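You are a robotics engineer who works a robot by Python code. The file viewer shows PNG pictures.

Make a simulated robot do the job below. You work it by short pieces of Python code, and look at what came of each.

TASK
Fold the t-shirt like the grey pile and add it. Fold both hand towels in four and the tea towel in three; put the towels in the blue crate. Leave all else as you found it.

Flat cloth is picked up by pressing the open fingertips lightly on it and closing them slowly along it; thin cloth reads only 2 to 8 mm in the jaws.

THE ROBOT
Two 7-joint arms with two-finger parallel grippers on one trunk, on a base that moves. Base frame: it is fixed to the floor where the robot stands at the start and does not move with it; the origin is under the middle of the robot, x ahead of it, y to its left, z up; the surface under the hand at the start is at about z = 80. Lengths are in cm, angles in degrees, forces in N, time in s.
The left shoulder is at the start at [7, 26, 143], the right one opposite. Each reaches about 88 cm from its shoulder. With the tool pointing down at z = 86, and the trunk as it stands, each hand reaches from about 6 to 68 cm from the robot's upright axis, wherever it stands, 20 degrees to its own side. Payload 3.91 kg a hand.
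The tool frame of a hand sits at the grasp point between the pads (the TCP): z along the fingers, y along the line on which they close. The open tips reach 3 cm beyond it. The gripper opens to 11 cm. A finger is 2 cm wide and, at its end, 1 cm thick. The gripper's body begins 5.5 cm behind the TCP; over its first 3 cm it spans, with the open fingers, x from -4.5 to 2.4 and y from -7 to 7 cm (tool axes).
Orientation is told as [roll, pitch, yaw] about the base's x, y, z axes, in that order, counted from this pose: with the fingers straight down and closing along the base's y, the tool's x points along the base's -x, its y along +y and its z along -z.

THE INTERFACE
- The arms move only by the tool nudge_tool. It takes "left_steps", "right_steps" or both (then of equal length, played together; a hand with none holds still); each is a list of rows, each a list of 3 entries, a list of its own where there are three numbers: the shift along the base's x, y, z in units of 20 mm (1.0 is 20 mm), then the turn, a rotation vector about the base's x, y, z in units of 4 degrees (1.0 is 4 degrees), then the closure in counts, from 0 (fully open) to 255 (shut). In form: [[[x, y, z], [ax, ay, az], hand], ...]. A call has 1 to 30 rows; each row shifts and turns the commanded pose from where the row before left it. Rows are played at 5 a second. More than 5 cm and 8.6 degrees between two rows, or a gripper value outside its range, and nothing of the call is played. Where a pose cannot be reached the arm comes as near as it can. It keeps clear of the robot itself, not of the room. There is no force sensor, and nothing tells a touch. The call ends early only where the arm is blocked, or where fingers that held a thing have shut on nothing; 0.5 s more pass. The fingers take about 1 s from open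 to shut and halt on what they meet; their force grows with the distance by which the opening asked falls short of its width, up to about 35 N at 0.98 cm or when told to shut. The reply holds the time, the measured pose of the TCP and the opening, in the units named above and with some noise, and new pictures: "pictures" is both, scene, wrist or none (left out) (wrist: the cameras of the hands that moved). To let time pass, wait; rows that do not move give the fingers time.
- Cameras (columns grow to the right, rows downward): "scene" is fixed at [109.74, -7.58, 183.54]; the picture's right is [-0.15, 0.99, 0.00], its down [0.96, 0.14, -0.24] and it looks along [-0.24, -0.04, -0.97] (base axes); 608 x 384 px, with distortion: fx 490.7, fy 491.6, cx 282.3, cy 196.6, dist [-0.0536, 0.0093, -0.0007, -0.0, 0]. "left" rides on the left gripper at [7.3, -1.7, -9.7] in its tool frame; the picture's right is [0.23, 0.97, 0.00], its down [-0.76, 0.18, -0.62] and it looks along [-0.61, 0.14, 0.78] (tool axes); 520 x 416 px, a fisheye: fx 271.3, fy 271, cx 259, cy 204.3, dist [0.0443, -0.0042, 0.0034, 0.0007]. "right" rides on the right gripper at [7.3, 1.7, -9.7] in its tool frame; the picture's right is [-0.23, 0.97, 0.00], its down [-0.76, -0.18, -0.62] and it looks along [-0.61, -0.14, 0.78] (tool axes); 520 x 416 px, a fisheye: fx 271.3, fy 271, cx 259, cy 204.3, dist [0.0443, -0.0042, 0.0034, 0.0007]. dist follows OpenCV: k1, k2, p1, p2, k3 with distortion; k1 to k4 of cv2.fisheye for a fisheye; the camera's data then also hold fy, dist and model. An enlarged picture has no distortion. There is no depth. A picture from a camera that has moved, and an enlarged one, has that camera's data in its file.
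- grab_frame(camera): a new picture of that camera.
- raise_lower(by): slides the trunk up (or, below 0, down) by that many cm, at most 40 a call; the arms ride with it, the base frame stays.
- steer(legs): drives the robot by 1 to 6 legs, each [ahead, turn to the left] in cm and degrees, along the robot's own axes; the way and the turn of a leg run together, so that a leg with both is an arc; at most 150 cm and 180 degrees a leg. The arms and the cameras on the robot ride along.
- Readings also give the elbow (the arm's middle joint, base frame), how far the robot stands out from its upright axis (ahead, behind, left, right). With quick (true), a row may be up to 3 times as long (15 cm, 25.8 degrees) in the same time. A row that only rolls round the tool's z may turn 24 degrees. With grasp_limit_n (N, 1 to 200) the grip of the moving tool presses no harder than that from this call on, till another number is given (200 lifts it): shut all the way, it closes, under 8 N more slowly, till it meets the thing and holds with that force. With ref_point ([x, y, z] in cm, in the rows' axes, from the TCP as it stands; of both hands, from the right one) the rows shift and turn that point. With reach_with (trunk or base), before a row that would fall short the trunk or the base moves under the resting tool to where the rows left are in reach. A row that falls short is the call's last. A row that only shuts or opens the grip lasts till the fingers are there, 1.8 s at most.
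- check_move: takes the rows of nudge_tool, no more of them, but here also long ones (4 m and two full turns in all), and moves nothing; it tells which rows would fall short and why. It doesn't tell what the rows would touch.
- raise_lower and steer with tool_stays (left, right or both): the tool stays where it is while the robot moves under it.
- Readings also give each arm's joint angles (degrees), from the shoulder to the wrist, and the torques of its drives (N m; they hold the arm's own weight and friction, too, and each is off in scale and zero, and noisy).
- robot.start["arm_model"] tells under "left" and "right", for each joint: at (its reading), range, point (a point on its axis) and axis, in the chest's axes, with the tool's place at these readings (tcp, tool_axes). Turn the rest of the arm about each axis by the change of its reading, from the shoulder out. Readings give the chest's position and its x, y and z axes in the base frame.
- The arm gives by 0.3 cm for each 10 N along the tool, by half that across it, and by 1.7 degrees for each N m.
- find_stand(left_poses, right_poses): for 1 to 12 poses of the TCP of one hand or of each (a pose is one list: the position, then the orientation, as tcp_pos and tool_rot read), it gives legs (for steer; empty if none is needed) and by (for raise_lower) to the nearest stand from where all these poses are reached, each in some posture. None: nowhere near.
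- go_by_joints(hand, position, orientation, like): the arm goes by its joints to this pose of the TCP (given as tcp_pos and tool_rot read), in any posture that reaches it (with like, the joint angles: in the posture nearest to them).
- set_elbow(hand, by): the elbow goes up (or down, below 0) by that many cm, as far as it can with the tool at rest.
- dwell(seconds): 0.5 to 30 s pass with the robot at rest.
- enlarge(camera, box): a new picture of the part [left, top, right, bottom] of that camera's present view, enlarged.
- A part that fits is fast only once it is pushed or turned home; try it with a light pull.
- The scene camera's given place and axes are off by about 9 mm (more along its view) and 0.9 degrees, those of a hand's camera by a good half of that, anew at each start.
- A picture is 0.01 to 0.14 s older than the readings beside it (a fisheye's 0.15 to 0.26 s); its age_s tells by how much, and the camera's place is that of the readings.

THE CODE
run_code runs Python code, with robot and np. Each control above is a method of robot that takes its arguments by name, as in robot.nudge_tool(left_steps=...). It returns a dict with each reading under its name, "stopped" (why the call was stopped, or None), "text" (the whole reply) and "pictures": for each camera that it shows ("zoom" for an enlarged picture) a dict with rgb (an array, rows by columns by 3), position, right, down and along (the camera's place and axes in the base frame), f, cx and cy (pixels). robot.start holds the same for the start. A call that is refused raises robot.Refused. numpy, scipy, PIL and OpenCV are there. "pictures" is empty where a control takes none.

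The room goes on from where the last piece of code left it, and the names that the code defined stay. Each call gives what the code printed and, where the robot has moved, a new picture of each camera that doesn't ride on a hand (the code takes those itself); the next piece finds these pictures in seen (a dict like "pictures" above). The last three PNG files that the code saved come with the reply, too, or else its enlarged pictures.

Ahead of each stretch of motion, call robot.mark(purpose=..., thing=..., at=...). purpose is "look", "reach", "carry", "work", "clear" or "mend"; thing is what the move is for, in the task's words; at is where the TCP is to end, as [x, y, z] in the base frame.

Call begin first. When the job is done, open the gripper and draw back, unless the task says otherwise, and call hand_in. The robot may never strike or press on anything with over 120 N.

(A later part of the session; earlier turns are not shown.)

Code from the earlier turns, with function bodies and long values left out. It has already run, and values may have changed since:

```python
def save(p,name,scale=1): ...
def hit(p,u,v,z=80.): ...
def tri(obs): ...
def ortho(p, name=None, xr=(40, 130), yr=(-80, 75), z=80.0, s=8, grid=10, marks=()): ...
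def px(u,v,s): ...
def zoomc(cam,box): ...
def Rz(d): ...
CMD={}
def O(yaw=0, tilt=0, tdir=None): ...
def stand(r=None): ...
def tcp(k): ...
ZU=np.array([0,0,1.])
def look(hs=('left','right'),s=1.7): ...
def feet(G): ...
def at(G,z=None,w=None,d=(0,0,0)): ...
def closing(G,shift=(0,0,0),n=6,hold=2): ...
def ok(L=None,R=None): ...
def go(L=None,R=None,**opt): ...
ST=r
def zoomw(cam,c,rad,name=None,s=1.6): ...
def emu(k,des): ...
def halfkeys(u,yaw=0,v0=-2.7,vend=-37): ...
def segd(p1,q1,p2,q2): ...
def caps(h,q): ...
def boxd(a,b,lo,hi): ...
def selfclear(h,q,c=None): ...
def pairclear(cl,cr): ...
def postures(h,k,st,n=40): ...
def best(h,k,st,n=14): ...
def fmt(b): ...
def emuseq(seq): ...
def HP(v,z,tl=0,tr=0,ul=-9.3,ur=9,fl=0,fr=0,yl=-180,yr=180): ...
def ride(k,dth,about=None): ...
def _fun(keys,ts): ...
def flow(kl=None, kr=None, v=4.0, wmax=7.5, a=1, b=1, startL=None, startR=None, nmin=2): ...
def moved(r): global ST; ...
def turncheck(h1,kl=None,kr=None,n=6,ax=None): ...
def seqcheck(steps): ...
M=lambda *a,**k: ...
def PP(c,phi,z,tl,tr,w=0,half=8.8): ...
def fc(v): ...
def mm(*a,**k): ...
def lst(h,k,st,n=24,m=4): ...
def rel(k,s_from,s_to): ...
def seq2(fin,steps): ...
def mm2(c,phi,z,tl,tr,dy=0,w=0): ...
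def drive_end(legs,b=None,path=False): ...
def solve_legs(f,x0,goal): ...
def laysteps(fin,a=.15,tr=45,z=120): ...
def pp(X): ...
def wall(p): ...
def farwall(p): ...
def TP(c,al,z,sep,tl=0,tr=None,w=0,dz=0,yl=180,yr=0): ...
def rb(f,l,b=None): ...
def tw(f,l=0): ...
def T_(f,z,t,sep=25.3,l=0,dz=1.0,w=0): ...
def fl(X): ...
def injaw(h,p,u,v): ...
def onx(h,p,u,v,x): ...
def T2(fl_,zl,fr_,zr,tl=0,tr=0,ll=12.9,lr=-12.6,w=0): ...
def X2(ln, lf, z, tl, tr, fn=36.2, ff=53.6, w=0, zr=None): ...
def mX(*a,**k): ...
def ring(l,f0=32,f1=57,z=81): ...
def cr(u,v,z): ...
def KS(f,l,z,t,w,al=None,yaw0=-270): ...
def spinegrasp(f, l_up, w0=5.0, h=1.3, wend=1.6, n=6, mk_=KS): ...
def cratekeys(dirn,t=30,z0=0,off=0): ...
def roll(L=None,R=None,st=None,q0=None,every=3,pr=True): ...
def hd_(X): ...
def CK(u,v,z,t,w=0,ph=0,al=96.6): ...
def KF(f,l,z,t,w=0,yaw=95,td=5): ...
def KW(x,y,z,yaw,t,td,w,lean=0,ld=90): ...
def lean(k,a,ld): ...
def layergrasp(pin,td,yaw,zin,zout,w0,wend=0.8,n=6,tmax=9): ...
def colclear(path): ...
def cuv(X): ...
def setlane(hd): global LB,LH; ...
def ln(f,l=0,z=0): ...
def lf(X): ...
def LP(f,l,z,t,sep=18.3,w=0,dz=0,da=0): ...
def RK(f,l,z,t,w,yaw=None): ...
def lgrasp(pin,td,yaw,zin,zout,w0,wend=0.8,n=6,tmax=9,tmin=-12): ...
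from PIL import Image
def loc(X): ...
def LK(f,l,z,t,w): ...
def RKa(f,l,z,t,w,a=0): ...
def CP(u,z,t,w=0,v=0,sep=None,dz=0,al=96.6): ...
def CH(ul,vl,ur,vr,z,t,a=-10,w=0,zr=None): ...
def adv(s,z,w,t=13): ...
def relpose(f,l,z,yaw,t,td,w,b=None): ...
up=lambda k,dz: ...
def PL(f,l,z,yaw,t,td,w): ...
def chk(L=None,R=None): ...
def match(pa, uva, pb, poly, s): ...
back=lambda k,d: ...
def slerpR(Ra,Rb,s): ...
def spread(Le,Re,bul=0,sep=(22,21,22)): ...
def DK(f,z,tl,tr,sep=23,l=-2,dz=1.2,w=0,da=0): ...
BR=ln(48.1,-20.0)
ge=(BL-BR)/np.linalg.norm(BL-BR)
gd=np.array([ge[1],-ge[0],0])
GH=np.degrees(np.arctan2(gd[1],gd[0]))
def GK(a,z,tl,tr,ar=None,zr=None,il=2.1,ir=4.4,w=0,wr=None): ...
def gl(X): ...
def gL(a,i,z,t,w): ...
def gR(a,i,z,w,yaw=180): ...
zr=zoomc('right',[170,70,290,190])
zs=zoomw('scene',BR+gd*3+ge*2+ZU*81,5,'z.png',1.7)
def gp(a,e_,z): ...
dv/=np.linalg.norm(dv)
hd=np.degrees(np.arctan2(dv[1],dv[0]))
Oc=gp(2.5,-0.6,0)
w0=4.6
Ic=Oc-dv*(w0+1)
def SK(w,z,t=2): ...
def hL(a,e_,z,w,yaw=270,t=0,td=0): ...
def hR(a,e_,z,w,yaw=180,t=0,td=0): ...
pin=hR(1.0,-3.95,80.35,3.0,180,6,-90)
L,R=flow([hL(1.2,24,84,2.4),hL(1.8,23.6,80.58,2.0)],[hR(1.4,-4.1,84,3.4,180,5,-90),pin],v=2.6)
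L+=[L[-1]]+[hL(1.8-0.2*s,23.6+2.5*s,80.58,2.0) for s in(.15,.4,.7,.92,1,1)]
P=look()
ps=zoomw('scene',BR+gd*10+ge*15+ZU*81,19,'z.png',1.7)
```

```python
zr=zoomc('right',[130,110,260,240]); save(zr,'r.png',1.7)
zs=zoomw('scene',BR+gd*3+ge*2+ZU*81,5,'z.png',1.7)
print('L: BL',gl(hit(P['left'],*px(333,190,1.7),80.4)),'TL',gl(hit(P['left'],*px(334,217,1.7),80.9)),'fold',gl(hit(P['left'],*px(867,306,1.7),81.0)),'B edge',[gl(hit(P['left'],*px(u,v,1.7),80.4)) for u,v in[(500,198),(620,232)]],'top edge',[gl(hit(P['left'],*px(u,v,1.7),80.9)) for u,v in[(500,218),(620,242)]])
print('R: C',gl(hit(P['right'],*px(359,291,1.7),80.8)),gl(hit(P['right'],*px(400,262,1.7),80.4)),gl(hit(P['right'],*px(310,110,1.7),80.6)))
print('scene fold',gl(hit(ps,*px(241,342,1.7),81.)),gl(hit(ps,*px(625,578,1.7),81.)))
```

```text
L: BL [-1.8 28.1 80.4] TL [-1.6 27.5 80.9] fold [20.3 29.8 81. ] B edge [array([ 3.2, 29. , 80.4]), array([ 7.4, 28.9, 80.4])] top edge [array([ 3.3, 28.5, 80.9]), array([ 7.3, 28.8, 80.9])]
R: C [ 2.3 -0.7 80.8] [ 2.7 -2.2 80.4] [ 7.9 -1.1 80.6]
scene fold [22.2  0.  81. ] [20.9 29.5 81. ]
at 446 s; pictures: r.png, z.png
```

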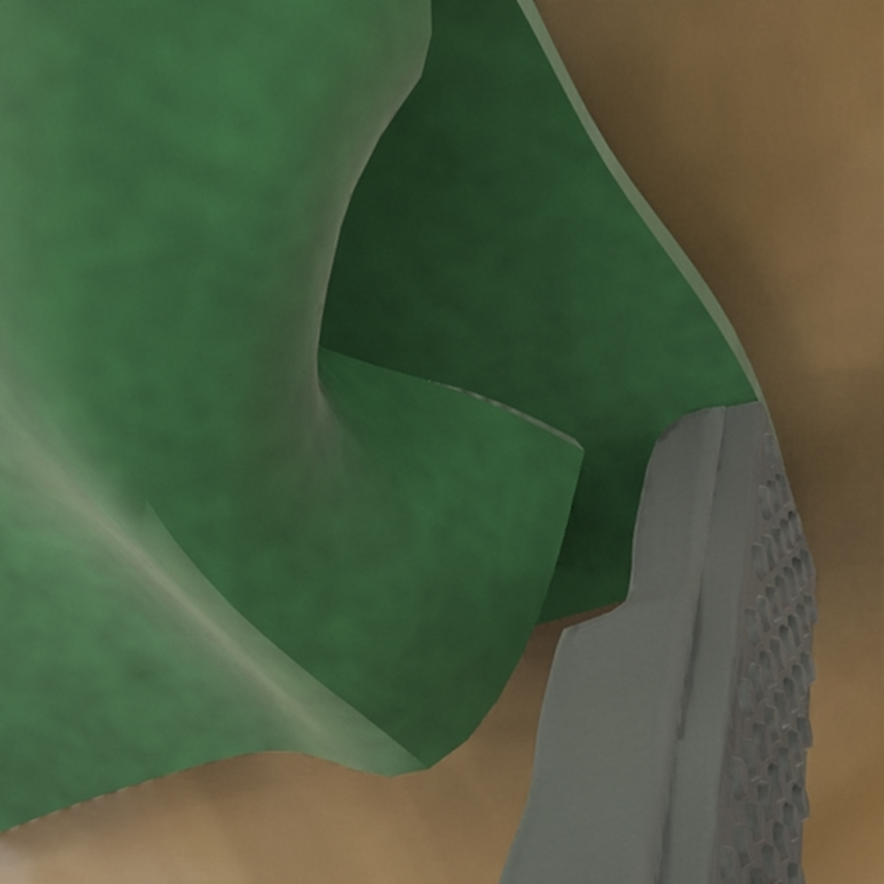

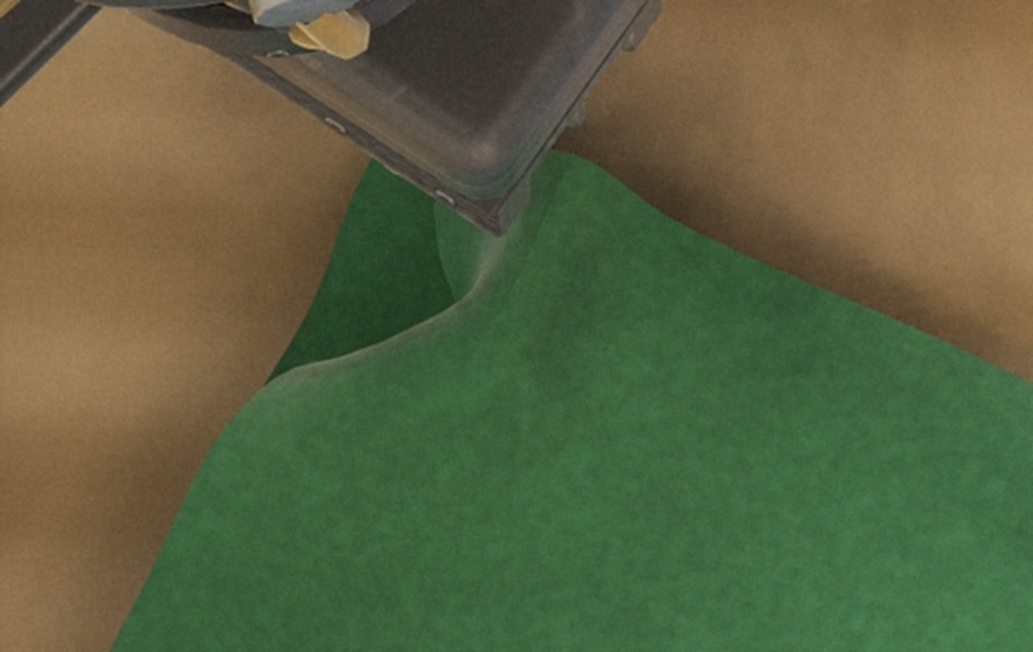

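```python
def fR(a,e_,z): return hR(a,e_-2.0,z+0.21,3.0,180,6,-90)   # place of the inner fingertip
_,R=flow(None,[fR(1.2,-1.9,81.6),fR(2.0,-0.6,82.3),fR(2.2,0.15,81.6),fR(2.2,0.15,80.55)],v=1.2)
R+=[R[-1]]+[fR(2.2-2.0*s,0.15-1.9*s,80.55) for s in(.15,.4,.7,.92,1)]
_,R2=flow(None,[fR(0.2,-1.9,82),fR(1.5,-3,86.5)],v=2.5,startR=R[-1])
print(len(R),chk(None,R+R2))
robot.mark(purpose='mend',thing='green hand towel',at=tcp(R[-1]))
r=go(None,R+R2)
P=look(('right',))
ps=zoomw('scene',BR+gd*10+ge*15+ZU*81,19,'z.png',1.7)
```

```text
12 every row is in reach
t 449.4 stopped None base [52.81, 17.53, -32.8] chest z 142.21
  left tip [94.4  -2.39 80.77] err [-0.23 -0.17  0.19] rot [-0.1, -0.3, -114.6] w 1.99 
      q [65.8, -0.7, -122.8, 66.0, -51.1, -9.9, 78.3] elb [99.4, 15.2, 125.2] tq [27.18, -2.13, 6.05, 0.61, -0.25, -0.21, -0.05]
  right tip [ 81.67 -30.44  86.87] err [-0.04  0.08  0.16] rot [6.1, 0.2, 155.8] w 3.0 
      q [74.9, 22.2, -121.7, 81.0, -55.9, -12.3, -37.5] elb [67.2, -36.4, 131.3] tq [23.22, 2.41, 6.02, 1.74, -0.18, -0.17, 0.18]
at 449 s; pictures: scene, r.png, z.png
```

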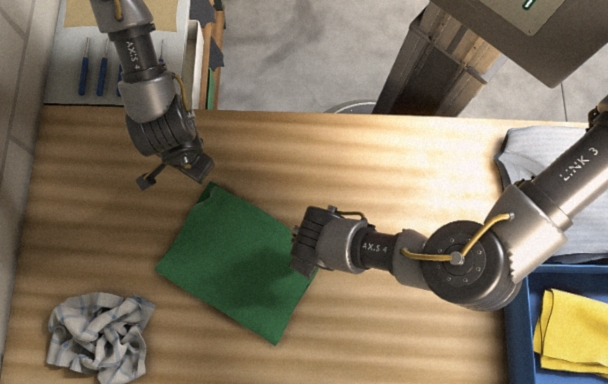

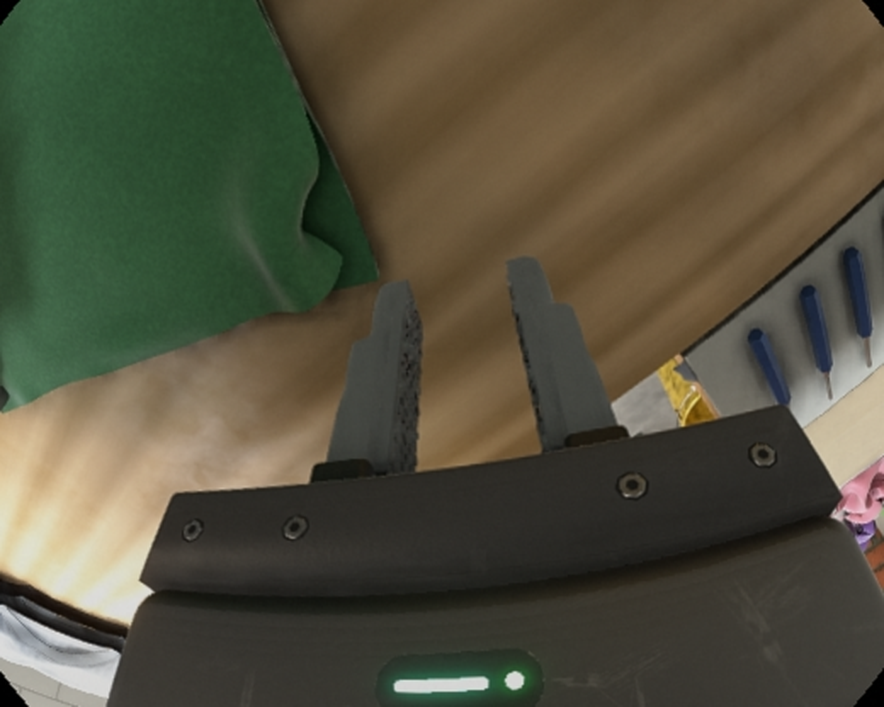

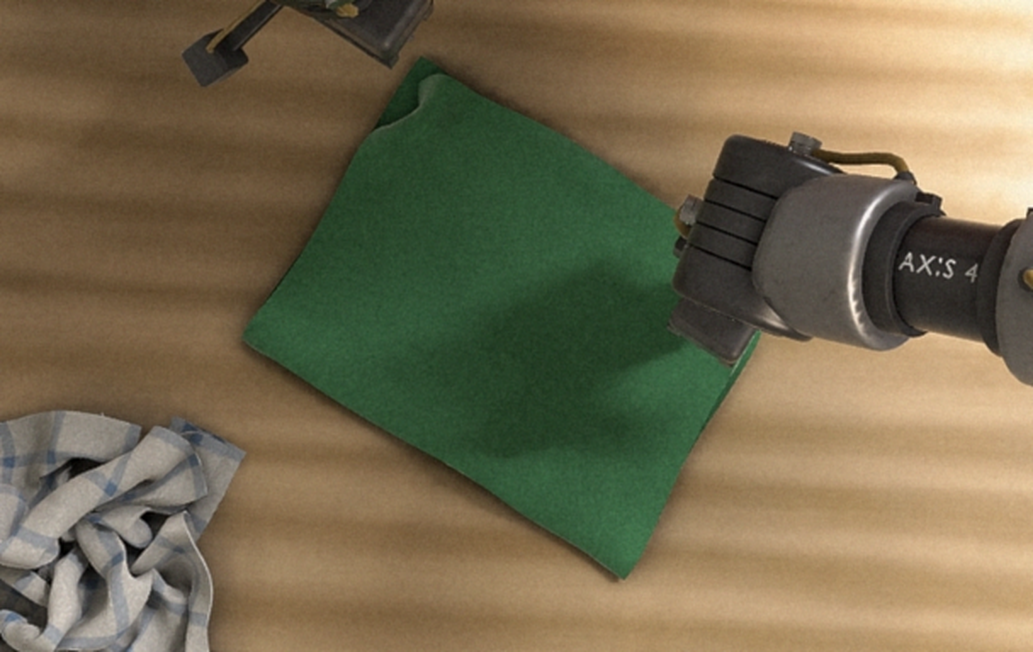

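```python
zr=zoomc('right',[125,85,245,205]); save(zr,'r.png',1.7)
zs=zoomw('scene',BR+gd*3+ge*2+ZU*81,5,'z.png',1.7)
```

```text
at 449 s; pictures: r.png, z.png
```

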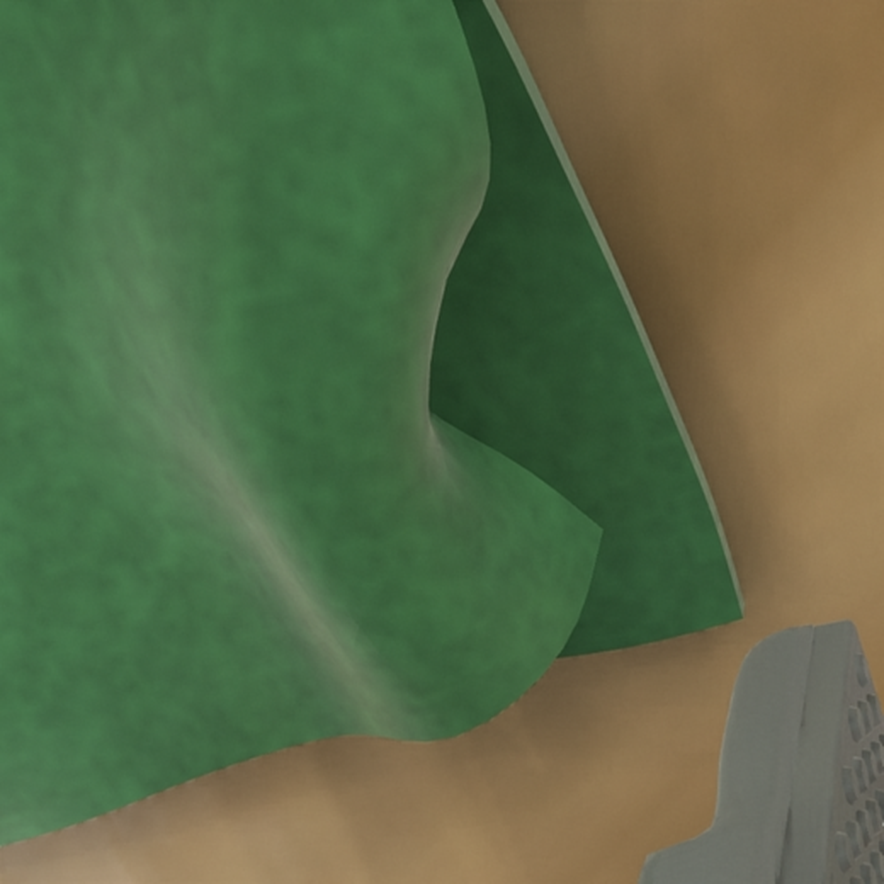

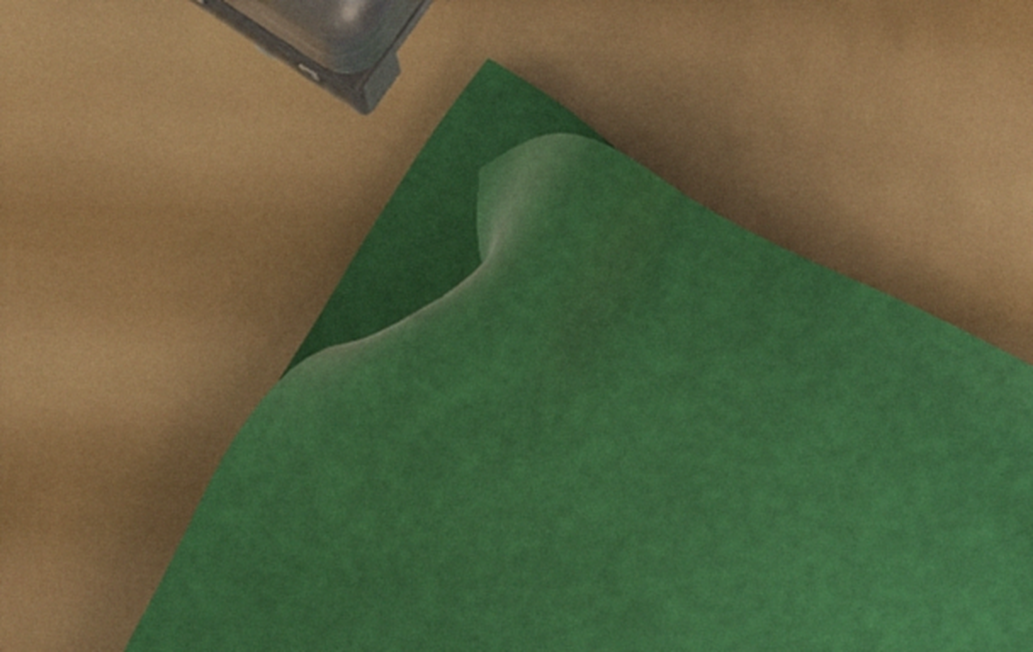

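```python
for a,b in[((602,528),(479,170)),((743,617),(489,59)),((440,742),(560,133)),((430,410),(487,262)),((488,185),(330,348))]:
    X,e=tri([(zr,*px(*a,1.7)),(zs,*px(*b,1.7))]); print(gl(X),np.round(e,2))
print('scene edge',[gl(hit(ps,*px(u,v,1.7),80.7)) for u,v in[(421,57),(357,148),(310,240),(275,290),(245,340),(623,580),(700,430),(560,130),(670,205)]])
print('R edge',[gl(hit(P['right'],*px(u,v,1.7),80.5)) for u,v in[(378,281),(345,185),(305,100),(262,2)]])
```

```text
[ 1.2 -0.3 80.7] [0.06 0.06]
[-0.6 -1.5 80.1] [0.04 0.04]
[ 0.6  1.3 83.8] [0.19 0.19]
[ 2.8  0.9 80.9] [0.37 0.37]
[ 5.2 -0.6 80.9] [0.06 0.06]
scene edge [array([-0.5, -1.4, 80.7]), array([ 7.3, -1.3, 80.7]), array([14.2, -0.3, 80.7]), array([18.2, -0.2, 80.7]), array([22. ,  0.1, 80.7]), array([21.1, 29.5, 80.7]), array([10.4, 28.6, 80.7]), array([-1.4,  9.6, 80.7]), array([-1.1, 18.8, 80.7])]
R edge [array([-0.4, -1.4, 80.5]), array([ 4.4, -1.4, 80.5]), array([ 8.3, -1. , 80.5]), array([12.6, -0.6, 80.5])]
at 449 s; pictures: none, as the robot has not moved
```

```python
PLf=hL(1.9,0.35,80.1,5.7,364,6.5,94); PRf=hR(19.6,1.8,80.1,5.6,184,6.5,94)
L,R=flow([hL(1.6,25.5,84,2.4,274),hL(1.9,13,89,4.5,320,4,94)],[hR(6,-3,88.3,3.8,181,2,-90),hR(13,-0.5,89,5.0,183,4,94)],v=3.6)
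st=stand(); st2=(st[0],st[1],st[2],128.2)
print(len(L),chk(L,R)); print(emuseq([(st2,L[-1],R[-1]),(st2,at(PLf,85),at(PRf,85)),(st2,PLf,PRf)]))
q=roll(L,R,every=5)
robot.mark(purpose='reach',thing='green hand towel',at=tcp(PLf))
r=go(L,R)
moved(robot.raise_lower(by=-14,tool_stays='both'))
L,R=flow([at(PLf,86)],[at(PRf,86)],v=3.6)
print(len(L),chk(L,R)); q=roll(L+[PLf],R+[PRf],every=3)
```

```text
10 every row is in reach
left hand would fall short: row 2, 3 (row 2: joint 2, 5 at its end; short by 10.1 cm and 33.0 degrees; no clear posture reaches the last pose from here)
right hand would fall short: row 3 (row 3: the arm would meet the other arm; short by 3.7 cm and 0.0 degrees; other posture ok)
4 pair 11.5 l elb [100, 13, 128] q [69, -2, -114, 70, -63, -12, 104] sc 2.4 e 0.0 r elb [71, -32, 132] q [76, 13, -120, 59, -54, 5, -49] sc 4.9 e 0.0 wall 36.3
9 pair 2.2 l elb [90, 5, 127] q [65, -21, -102, 37, -74, -14, 117] sc -0.7 e 0.0 r elb [73, -30, 131] q [75, 8, -122, 46, -53, 14, -56] sc 4.3 e 0.0 wall 38.4
worst pair 2.2 wall 33.1
t 452.2 stopped None base [52.81, 17.53, -32.8] chest z 142.25
  left tip [ 89.36 -14.3   89.07] err [-0.14 -0.02  0.07] rot [2.9, 2.9, -64.3] w 4.49 
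      q [66.9, -22.0, -109.1, 38.7, -71.2, -6.8, 121.6] elb [89.5, 5.1, 128.0] tq [28.95, -6.35, 6.29, 0.78, -0.05, -0.23, -0.02]
  right tip [ 93.99 -31.13  89.15] err [-0.05  0.02  0.15] rot [-3.9, 0.1, 158.9] w 5.02 
      q [75.4, 9.7, -120.5, 48.3, -53.1, 12.7, -55.3] elb [73.0, -30.5, 131.2] tq [27.55, 0.44, 4.85, -0.11, 0.24, 0.12, 0.09]
t 454.9 stopped None base [52.81, 17.53, -32.8] chest z 128.47
  left tip [ 89.4  -14.28  89.06] err [0. 0. 0.] rot [2.9, 2.8, -64.3] w 4.49 
      q [82.2, -15.9, -100.0, 63.3, -83.7, -3.1, 137.9] elb [95.0, 5.8, 123.1] tq [30.12, -3.01, 9.4, 0.35, -0.05, -0.2, -0.06]
  right tip [ 94.04 -31.1   89.17] err [0. 0. 0.] rot [-3.9, 0.1, 158.9] w 5.02 
      q [90.3, 17.3, -114.8, 69.1, -64.1, 11.6, -47.3] elb [71.2, -35.0, 127.3] tq [27.05, 0.48, 6.51, -0.46, 0.3, 0.08, 0.02]
8 left hand would fall short: row 3, 4, 5, 6, 7, 8 (row 3: joint 2, 5 at its end (1 is at the shoulder); short by 0.8 cm and 2.0 degrees; no clear posture reaches the last pose from here; it does with the tool turned by [-28.0, 10.0
2 pair 0.3 l elb [93, 4, 122] q [80, -20, -99, 55, -82, -5, 148] sc -0.2 e 0.8 r elb [73, -33, 126] q [89, 12, -117, 59, -63, 16, -52] sc 4.9 e 0.0 wall 35.7
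5 pair 1.1 l elb [92, 5, 117] q [71, -20, -83, 51, -82, -24, 162] sc -0.3 e 3.6 r elb [76, -28, 124] q [85, 3, -123, 38, -61, 28, -59] sc 3.6 e 0.0 wall 40.4
8 pair -1.9 l elb [90, 5, 114] q [66, -20, -91, 50, -70, -24, 166] sc -0.5 e 4.6 r elb [78, -22, 117] q [76, -6, -145, 19, -45, 46, -51] sc 2.2 e 0.1 wall 45.5
worst pair -1.9 wall 34.0
at 455 s; pictures: scene
```

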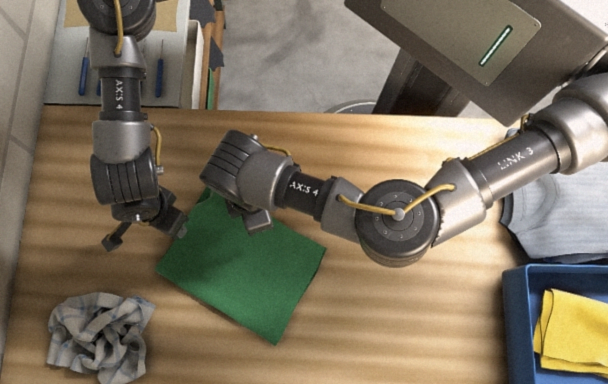

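```python
st=stand(); print(st)
for fw,hd,cz in[(0,-42,128.4),(0,-45,128.4),(0,-45,122),(0,-48,124),(4,-45,128.4),(4,-45,124)]:
    legs=[[fw,hd+32.8]]; e=drive_end(legs); 
    s2=(e[0]+st[0]-ST['robot x, y, heading'][0],e[1]+st[1]-ST['robot x, y, heading'][1],hd,cz)
    seq=[(s2,CMD['left'],CMD['right']),(s2,at(PLf,86),at(PRf,86)),(s2,PLf,PRf)]
    print(fw,hd,cz,np.round(e,1),colclear(drive_end(legs,path=True)),emuseq(seq)[:330])
    q=roll([s[1] for s in seq],[s[2] for s in seq],st=s2,every=3)
```

```text
(52.62, 17.73, -32.8, 128.47)
0 -42 128.4 [ 52.8  17.5 -42. ] 2.9602571998408536 left hand would fall short: row 2, 3 (row 2: the arm would meet the other arm; short by 7.8 cm and 26.0 degrees; no clear posture reaches the last pose from here; it does with the tool turned by [-15.0, 3.0, 0.0] degrees about the base axes)
right hand would fall short: row 2, 3 (row 2: the arm would meet the other arm; short by
2 pair -6.2 l elb [93, 2, 114] q [67, -12, -90, 53, -73, -21, 170] sc 0.9 e 3.3 r elb [74, -22, 120] q [81, -14, -143, 32, -42, 32, -44] sc 1.1 e 3.1 wall 46.3
worst pair -6.3 wall 39.6
0 -45 128.4 [ 52.8  17.5 -45. ] 2.339839540035321 left hand would fall short: row 2, 3 (row 2: the arm would meet the other arm; short by 10.0 cm and 33.0 degrees; no clear posture reaches the last pose from here; it does with the base 45.0 cm ahead and 0.0 to the left and the trunk moved by 15.0; it does with the tool turned by [-15.0, 2.0, 0.0] degrees about the base axes)
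ri
2 pair -7.5 l elb [88, -1, 113] q [63, -18, -69, 33, -81, -39, 158] sc -0.2 e 1.6 r elb [70, -26, 121] q [81, -8, -130, 41, -42, 21, -51] sc 2.0 e 4.0 wall 42.6
worst pair -8.3 wall 42.1
0 -45 122 [ 52.8  17.5 -45. ] 2.339839540035321 left hand would fall short: row 2, 3 (row 2: the arm would meet the other arm; short by 10.4 cm and 35.0 degrees; no clear posture reaches the last pose from here; it does with the base 20.0 cm ahead and 0.0 to the left and the trunk moved by -30.0; it does with the tool turned by [-15.0, 2.0, 0.0] degrees about the base axes)
r
2 pair -6.2 l elb [89, -3, 111] q [71, -19, -79, 32, -82, -22, 159] sc -0.2 e 2.0 r elb [70, -27, 116] q [81, -5, -107, 35, -61, 13, -69] sc 2.2 e 3.1 wall 41.7
worst pair -7.3 wall 41.1
0 -48 124 [ 52.8  17.5 -48. ] 1.729282313149021 left hand would fall short: row 2, 3 (row 2: the arm would meet the other arm; short by 12.0 cm and 41.0 degrees; the last pose is in reach with the trunk moved by -5.0 cm)
right hand would fall short: row 2, 3 (row 2: the arm would meet the other arm; short by 5.8 cm and 2.0 degrees; the last pose is in reach with the trunk mov
2 pair -8.4 l elb [91, -3, 111] q [68, -13, -77, 38, -82, -25, 161] sc 0.7 e 2.1 r elb [70, -24, 118] q [83, -13, -124, 36, -51, 21, -56] sc 1.1 e 3.9 wall 44.8
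worst pair -9.2 wall 44.4
4 -45 128.4 [ 55.9  15.  -45. ] -0.4593957088708862 left hand would fall short: row 2, 3 (row 2: the arm would meet the other arm; short by 8.5 cm and 28.0 degrees; the last pose is in reach with the trunk moved by -10.0 cm)
right hand would fall short: row 2, 3 (row 2: the arm would meet the other arm; short by 4.3 cm and 1.0 degrees; the last pose is in reach with the trunk mov
2 pair -5.6 l elb [92, -3, 111] q [60, -15, -72, 43, -82, -37, 163] sc 0.1 e 1.5 r elb [75, -25, 119] q [77, -13, -122, 28, -56, 21, -62] sc 1.0 e 1.9 wall 43.2
worst pair -6.1 wall 35.6
4 -45 124 [ 55.9  15.  -45. ] -0.4593957088708862 left hand would fall short: row 2, 3 (row 2: joint 5, 7 at its end; short by 9.8 cm and 33.0 degrees; the last pose is in reach with the trunk moved by -5.0 cm)
right hand would fall short: row 2, 3 (row 2: the arm would meet the other arm; short by 3.0 cm and 1.0 degrees; the last pose is in reach with the trunk moved by -15.0 
2 pair -7.1 l elb [93, -4, 111] q [68, -15, -83, 45, -82, -20, 167] sc 0.4 e 2.3 r elb [76, -24, 117] q [82, -16, -140, 27, -48, 41, -51] sc 0.7 e 0.5 wall 43.9
worst pair -8.8 wall 35.1
at 455 s; pictures: scene
```

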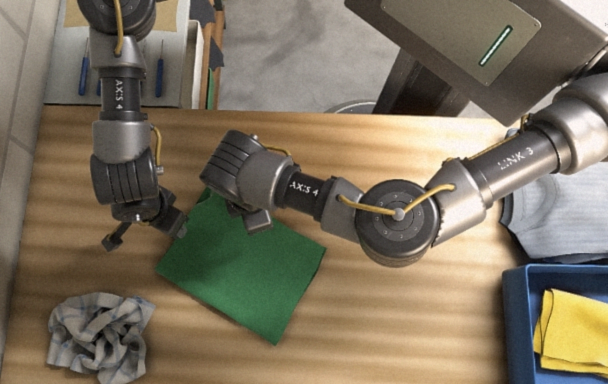

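```python
def ispose(v): return isinstance(v,tuple) and len(v)==3 and isinstance(v[1],np.ndarray) and getattr(v[1],'shape',None)==(3,3)
for n,v in list(globals().items()):
    if ispose(v) and v[0][2]<81.5:
        yaw=np.degrees(np.arctan2(-v[1][1,0],-v[1][0,0])); z=v[1][:,2]
        print(n,np.round(v[0],1),'yaw %.0f tilt %.1f td %.0f w %.1f'%(yaw,np.degrees(np.arccos(-z[2])),np.degrees(np.arctan2(z[1],z[0])),v[2]))
q=zoomc('scene',[505,270,608,384]); save(q,'z.png',1.6)
QL=hL(18.4,27.6,80.1,5.4,184,6.5,-86); QR=hR(0.8,26.4,80.1,5.4,4,6.5,-86)
def between(a,b,s,dy):
    R_=Rz(dy*s)@a[1]; Re=Rz(dy)@a[1]
    return (a[0]+(b[0]-a[0])*s,slerpR(np.eye(3),b[1]@Re.T,s)@R_,a[2]+(b[2]-a[2])*s)
kl=[between(CMD['left'],at(QL,86),s,-136) for s in(.25,.5,.75,1)]
kr=[between(CMD['right'],at(QR,86),s,-179) for s in(.25,.5,.75,1)]
L,R=flow(kl,kr,v=3.6,wmax=8.2)
print(len(L),ok(L+[QL],R+[QR])); q=roll(L+[QL],R+[QR],every=4)
```

```text
GR [106.7  -4.2  80.1] yaw -175 tilt 6.5 td 95 w 5.2
G [88.1  7.8 80.1] yaw 64 tilt 6.0 td -26 w 3.8
AR [ 62.5 -20.5  80.2] yaw 97 tilt 60.0 td 7 w 0.0
S0 [ 59.2 -20.8  80.5] yaw 97 tilt 60.0 td 7 w 7.0
S1 [ 63.2 -20.4  79.2] yaw 97 tilt 60.0 td 7 w 7.0
S2 [ 63.2 -20.4  81.5] yaw 97 tilt 60.0 td 7 w 3.2
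S3 [ 62.5 -20.5  80.2] yaw 97 tilt 60.0 td 7 w 0.0
far [108.   -2.8  80.3] yaw 160 tilt 12.2 td 15 w 4.0
GRn [90.8  0.8 80.1] yaw 78 tilt 6.5 td -12 w 5.4
GLn [95.6 17.8 80.1] yaw -108 tilt 6.5 td -18 w 5.4
G1 [ 68.4 -49.   80.2] yaw 100 tilt 0.0 td 0 w 4.3
pin [ 81.7 -29.3  80.4] yaw 156 tilt 6.0 td -114 w 3.0
PLf [ 84.3 -25.8  80.1] yaw -20 tilt 6.5 td 70 w 5.7
PRf [101.  -31.8  80.1] yaw 160 tilt 6.5 td 70 w 5.6
CHECK: right hand would fall short: row 9, 10, 11, 12, 13, 14 (row 9: the arm would meet the other arm; short by 0.7 cm and 4.0 degrees; no clear posture reaches the last pose from here; it does with the base 10.0 cm ahead and 0.0 to the left and the trunk moved by 15.0; it does with the tool turned by [-10.0, -28.0, 3.0] degrees about the base axes; with reach_with the robot looks for a place from which the rows are in reach)
24 False
3 pair -0.3 l elb [97, 7, 124] q [85, -12, -105, 67, -78, 0, 120] sc 1.1 e 0.0 r elb [71, -35, 126] q [87, 17, -108, 75, -68, 3, -19] sc 5.5 e 0.0 wall 34.0
7 pair -4.2 l elb [99, 9, 125] q [87, -8, -110, 70, -72, 2, 94] sc 1.9 e 0.0 r elb [72, -33, 124] q [83, 13, -101, 81, -73, -6, 22] sc 5.0 e 0.0 wall 35.5
11 pair -5.9 l elb [101, 11, 126] q [89, -4, -115, 71, -65, 5, 67] sc 2.5 e 0.0 r elb [75, -30, 121] q [80, 7, -97, 82, -80, -13, 62] sc 4.1 e 0.0 wall 38.6
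15 pair -5.0 l elb [103, 13, 127] q [91, 0, -122, 71, -57, 9, 40] sc 3.1 e 0.0 r elb [78, -25, 121] q [80, -1, -100, 81, -82, -13, 103] sc 2.9 e 0.0 wall 42.8
19 pair -3.9 l elb [104, 14, 128] q [92, 2, -129, 68, -49, 15, 12] sc 3.5 e 0.0 r elb [80, -20, 122] q [81, -10, -103, 76, -81, -9, 140] sc 1.5 e 0.0 wall 47.8
23 pair -1.0 l elb [104, 15, 128] q [93, 3, -135, 64, -43, 22, -7] sc 3.6 e 0.0 r elb [81, -16, 122] q [80, -16, -105, 71, -82, -7, 166] sc 0.6 e 0.0 wall 51.5
24 pair -1.2 l elb [103, 14, 123] q [85, 0, -137, 55, -39, 22, -9] sc 3.2 e 0.0 r elb [80, -14, 118] q [74, -17, -110, 64, -76, -9, 161] sc 0.2 e 0.0 wall 53.0
worst pair -6.3 wall 33.8
at 455 s; pictures: scene, z.png
```

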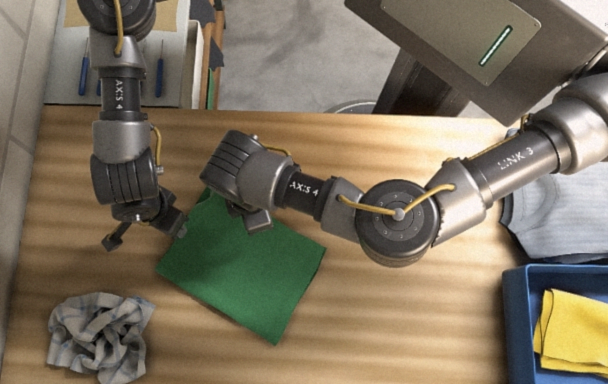

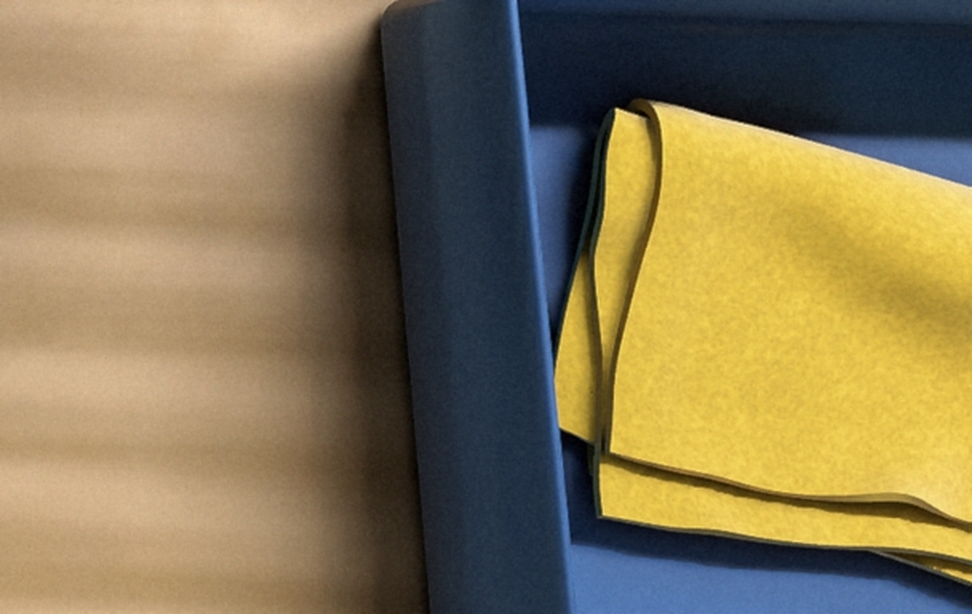

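```python
def withpos(k,p): return (np.array(p,float),k[1],k[2])
ss=(.25,.5,.75,1)
kl=[withpos(between(CMD['left'],at(QL,86),s,-136),p) for s,p in zip(ss,[gp(7,22,89.5),gp(14,28,89),gp(18,29,87.5),at(QL,86)[0]])]
kr=[withpos(between(CMD['right'],at(QR,86),s,-179),p) for s,p in zip(ss,[gp(8,1,89.5),gp(2,7,89),gp(0,16.5,88),at(QR,86)[0]])]
L,R=flow(kl,kr,v=3.6,wmax=8.2)
print(len(L),ok(L+[QL],R+[QR])); q=roll(L+[QL],R+[QR],every=4)
# the lift that follows
def PP(c,al,z,t,sep=17.6,w=0): return TP(c,al,z,sep,t,t,w)
c0=(QL[0]+QR[0])/2; print(lf(c0),GH+4)
for hd in(-32.8,):
    ks=[PP(c0-ge*4,GH+6,86,8),PP(ln(54,2),GH+20,97,12),PP(ln(56,4),GH+42,110,22),LP(58,8,121,30,17.6,da=-14)]
    print(chk([QL]+[k[0] for k in ks],[QR]+[k[1] for k in ks]))
```

```text
24 True
3 pair 6.1 l elb [100, 10, 125] q [85, -6, -104, 75, -80, -2, 122] sc 2.1 e 0.0 r elb [69, -37, 126] q [88, 21, -108, 79, -68, 3, -20] sc 6.2 e 0.0 wall 32.1
7 pair 7.7 l elb [104, 14, 126] q [88, 2, -108, 79, -74, 0, 93] sc 3.4 e 0.0 r elb [68, -38, 125] q [85, 23, -102, 91, -73, -7, 23] sc 6.4 e 0.0 wall 31.5
11 pair 10.5 l elb [105, 17, 127] q [90, 7, -114, 75, -66, 4, 59] sc 4.1 e 0.0 r elb [70, -35, 123] q [82, 19, -99, 101, -80, -14, 70] sc 5.7 e 0.0 wall 33.5
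15 pair 6.8 l elb [105, 17, 128] q [91, 7, -121, 68, -58, 11, 30] sc 4.1 e 0.0 r elb [75, -29, 123] q [82, 7, -102, 98, -82, -13, 113] sc 4.0 e 0.0 wall 38.7
19 pair 1.7 l elb [105, 16, 128] q [91, 5, -127, 65, -51, 16, 6] sc 4.0 e 0.0 r elb [79, -22, 123] q [82, -6, -104, 87, -82, -10, 147] sc 2.1 e 0.0 wall 45.7
23 pair -0.9 l elb [104, 15, 127] q [92, 3, -131, 63, -46, 20, -10] sc 3.7 e 0.0 r elb [81, -16, 122] q [80, -16, -105, 71, -82, -7, 166] sc 0.6 e 0.0 wall 51.5
24 pair -1.1 l elb [103, 14, 123] q [84, 1, -134, 54, -42, 20, -12] sc 3.3 e 0.0 r elb [80, -14, 118] q [74, -17, -110, 64, -76, -9, 161] sc 0.2 e 0.0 wall 53.0
worst pair -1.1 wall 31.5
[53.6  8.1 80.1] -20.365870796163062
right hand would fall short: row 1 (row 1: the arm would meet the other arm; short by 17.3 cm and 99.0 degrees; another posture of the arm reaches the last pose)
at 455 s; pictures: scene
```

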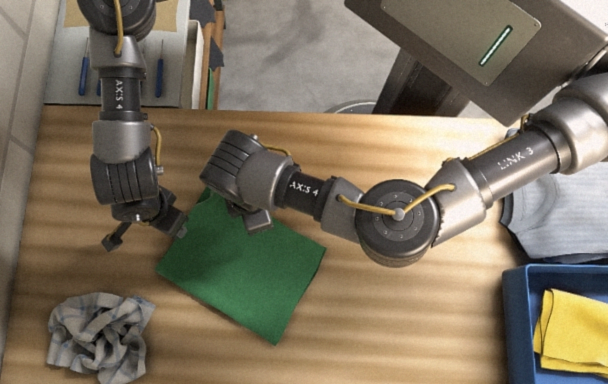

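```python
t=chk(kl+[QL]+[k[0] for k in ks],kr+[QR]+[k[1] for k in ks]); print(t)
if 'every row' in t:
    robot.mark(purpose='reach',thing='green hand towel',at=tcp(QL))
    r=go(L,R)
    P=look()
    ortho(P['left'],'lo.png',xr=(100,120),yr=(-18,2),z=80.7,s=40,grid=2,marks=feet(QL))
    ortho(P['right'],'ro.png',xr=(84,104),yr=(-12,8),z=80.7,s=40,grid=2,marks=feet(QR))
```

```text
every row is in reach
t 460.2 stopped None base [52.81, 17.53, -32.8] chest z 128.14
  left tip [110.49  -7.74  85.93] err [-0.06  0.04 -0.07] rot [6.4, 0.0, 159.7] w 5.4 
      q [90.2, 3.8, -126.5, 61.8, -50.5, 18.1, -13.1] elb [104.5, 15.6, 126.5] tq [36.43, -0.5, 7.75, -1.48, 0.23, -0.17, 0.0]
  right tip [93.98 -1.67 85.94] err [-0.05 -0.05 -0.06] rot [-6.6, 0.2, -20.8] w 5.3 
      q [84.5, -16.3, -111.3, 74.0, -76.1, -0.8, 169.8] elb [81.5, -15.5, 123.6] tq [22.79, -0.31, 7.09, 0.62, 0.0, -0.07, 0.01]
at 460 s; pictures: scene, r.png, lo.png, ro.png
```

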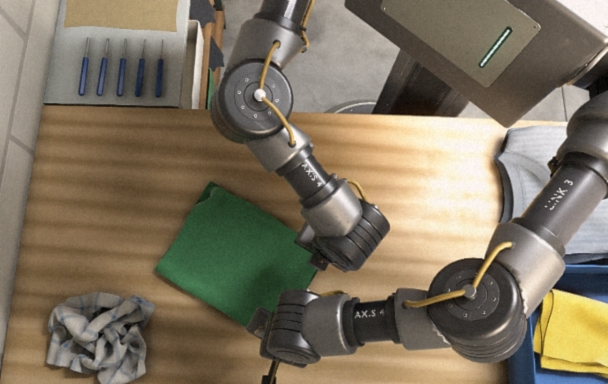

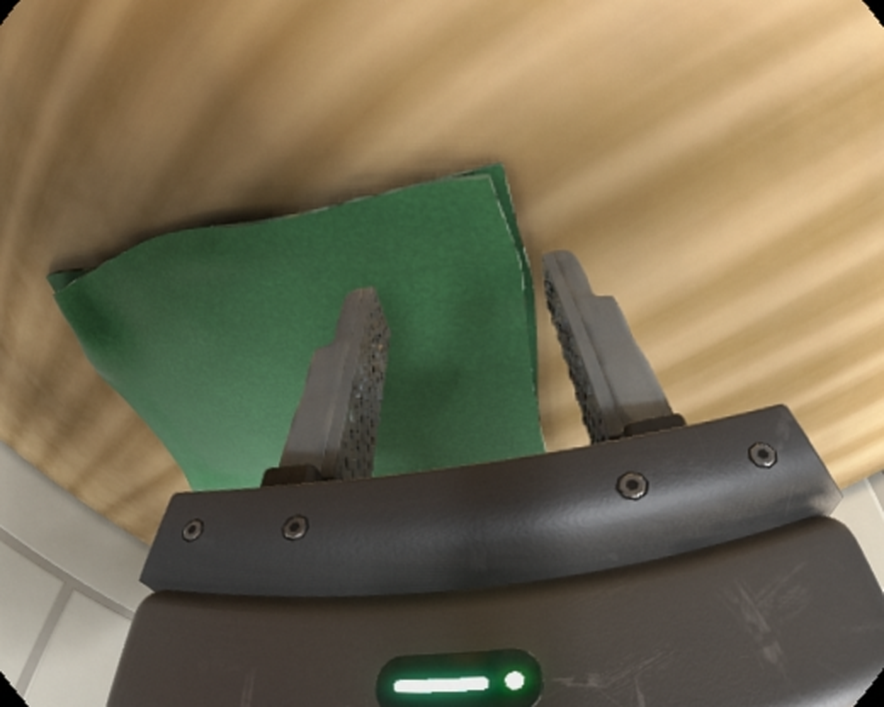

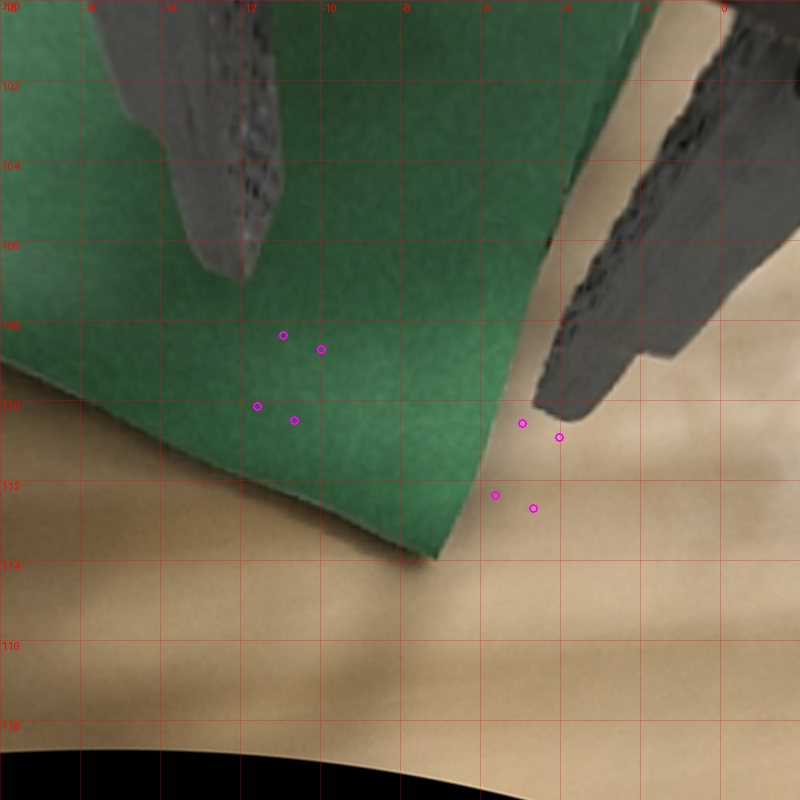

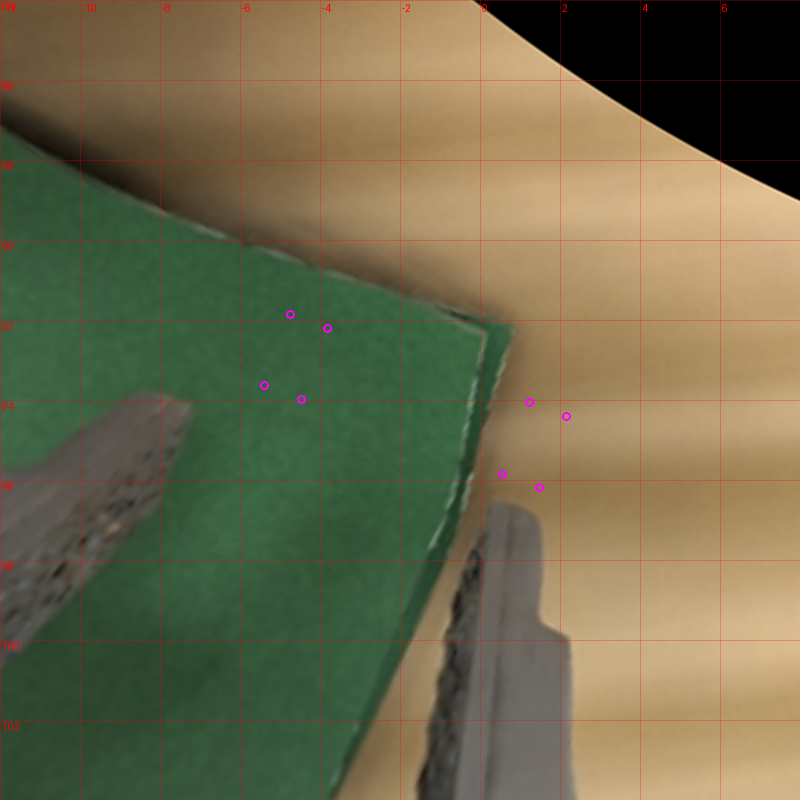

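```python
QR=hR(0.8,26.3,80.1,5.7,4,6.3,-86); QL=hL(18.4,27.6,80.1,5.5,184,6.5,-86)
ein=-(Rz(4)@ge)
L,R=flow([QL],[QR],v=2.2)
L+=closing(QL,ein*2.2,6,2); R+=closing(QR,ein*2.3,6,2)
robot.mark(purpose='reach',thing='green hand towel',at=tcp(L[-1]))
r=go(L,R)
P=look()
```

```text
t 462.8 stopped None base [52.81, 17.52, -32.7] chest z 128.14
  left tip [109.85  -9.68  80.51] err [0.06 0.17 0.41] rot [6.8, 0.0, 159.8] w 0.82 
      q [81.5, -2.0, -125.8, 46.8, -50.6, 19.0, -19.2] elb [101.7, 12.9, 120.8] tq [28.54, -2.36, 5.56, -0.13, 0.58, -0.1, 0.03]
  right tip [93.26 -3.6  80.51] err [0.07 0.26 0.41] rot [-6.5, -0.3, -20.5] w 0.84 
      q [79.4, -14.6, -116.6, 71.1, -70.5, -4.0, 166.0] elb [80.7, -16.4, 120.2] tq [18.61, 0.6, 3.1, 1.38, -0.76, 0.18, 0.05]
at 463 s; pictures: scene, l.png, r.png
```

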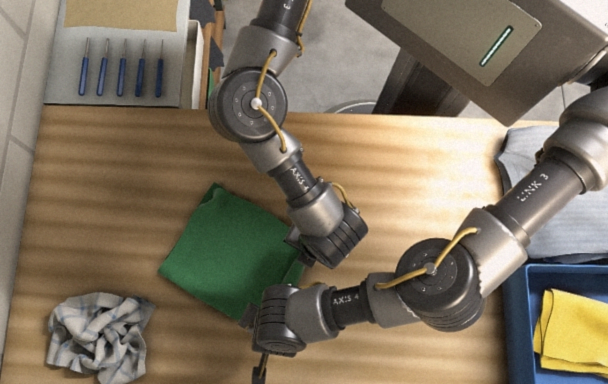

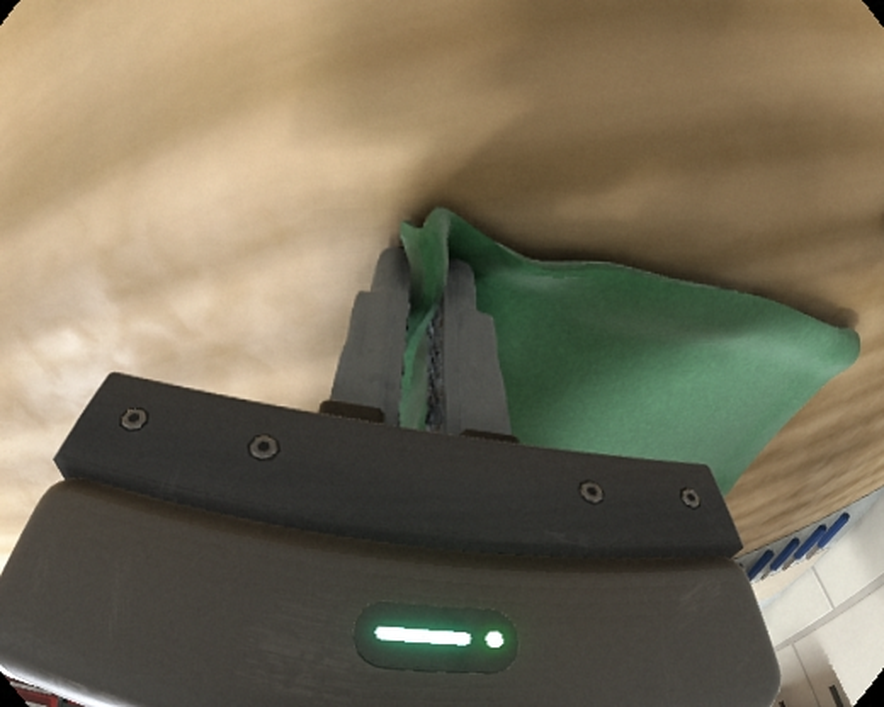

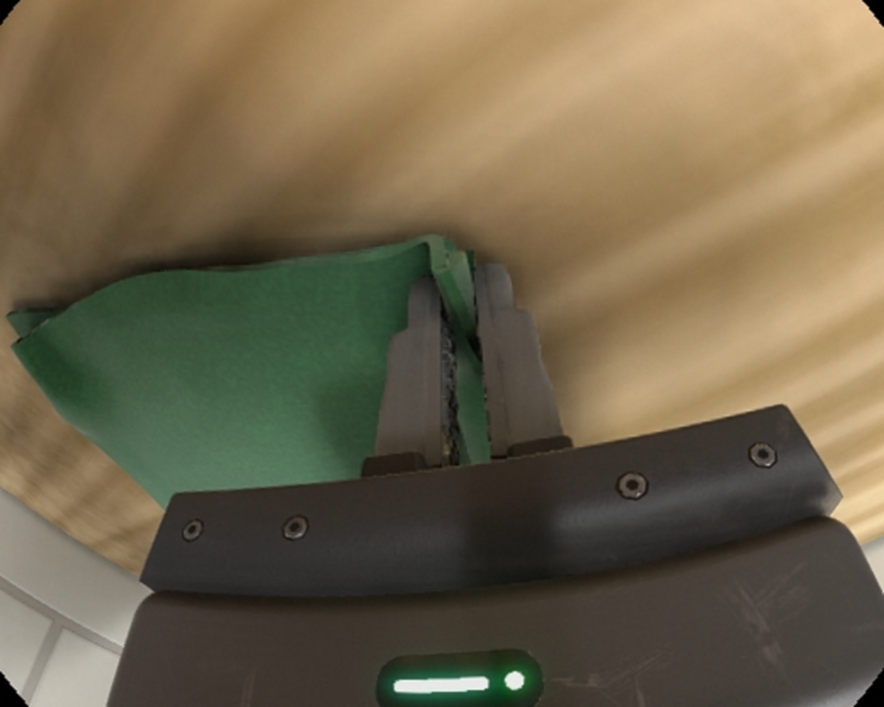

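```python
zl=zoomc('left',[205,100,305,200]); save(zl,'zl.png',1.2)
zr=zoomc('right',[220,120,320,220]); save(zr,'zr.png',1.2)
d=CMD['left'][0]-CMD['right'][0]; SEP=float(np.linalg.norm(d)); al0=np.degrees(np.arctan2(d[1],d[0])); print(SEP,al0)
c0=(CMD['left'][0]+CMD['right'][0])/2
ks=[PP(c0+ein*1.5,al0+1,86,8,SEP),PP(ln(54.5,2),al0+14,97,12,SEP),PP(ln(56,4),al0+38,110,22,SEP),LP(58,8,121.5,30,SEP,da=-14)]
L,R=flow([k[0] for k in ks],[k[1] for k in ks],v=3.6)
print(len(L),chk(L,R))
robot.mark(purpose='carry',thing='green hand towel',at=tcp(ks[-1][0]))
r=go(L,R)
P=look()
mosaic_=np.hstack([np.array(Image.open('zl.png')),np.array(Image.open('zr.png'))]); Image.fromarray(mosaic_).save('m.png')
```

```text
17.648621018807333 -19.81682098721128
14 every row is in reach
t 466.1 stopped None base [52.81, 17.53, -32.8] chest z 128.15
  left tip [112.21  -1.09 121.43] err [-0.12  0.03 -0.07] rot [29.9, 0.0, -136.9] w 0.72 
      q [125.8, 27.6, -106.2, 105.7, -68.9, 3.8, 65.3] elb [104.8, 33.1, 147.9] tq [29.15, -1.91, 10.75, -3.02, 0.13, -0.66, 0.03]
  right tip [ 99.45 -13.24 121.47] err [-0.01 -0.04 -0.03] rot [-29.9, 0.0, 43.0] w 0.82 
      q [136.7, -7.1, -116.5, 95.1, -67.4, 16.4, 112.8] elb [70.9, -15.9, 154.3] tq [20.58, 7.2, 4.24, -3.3, -0.6, -0.45, 0.04]
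at 467 s; pictures: scene, l.png, r.png, m.png
```

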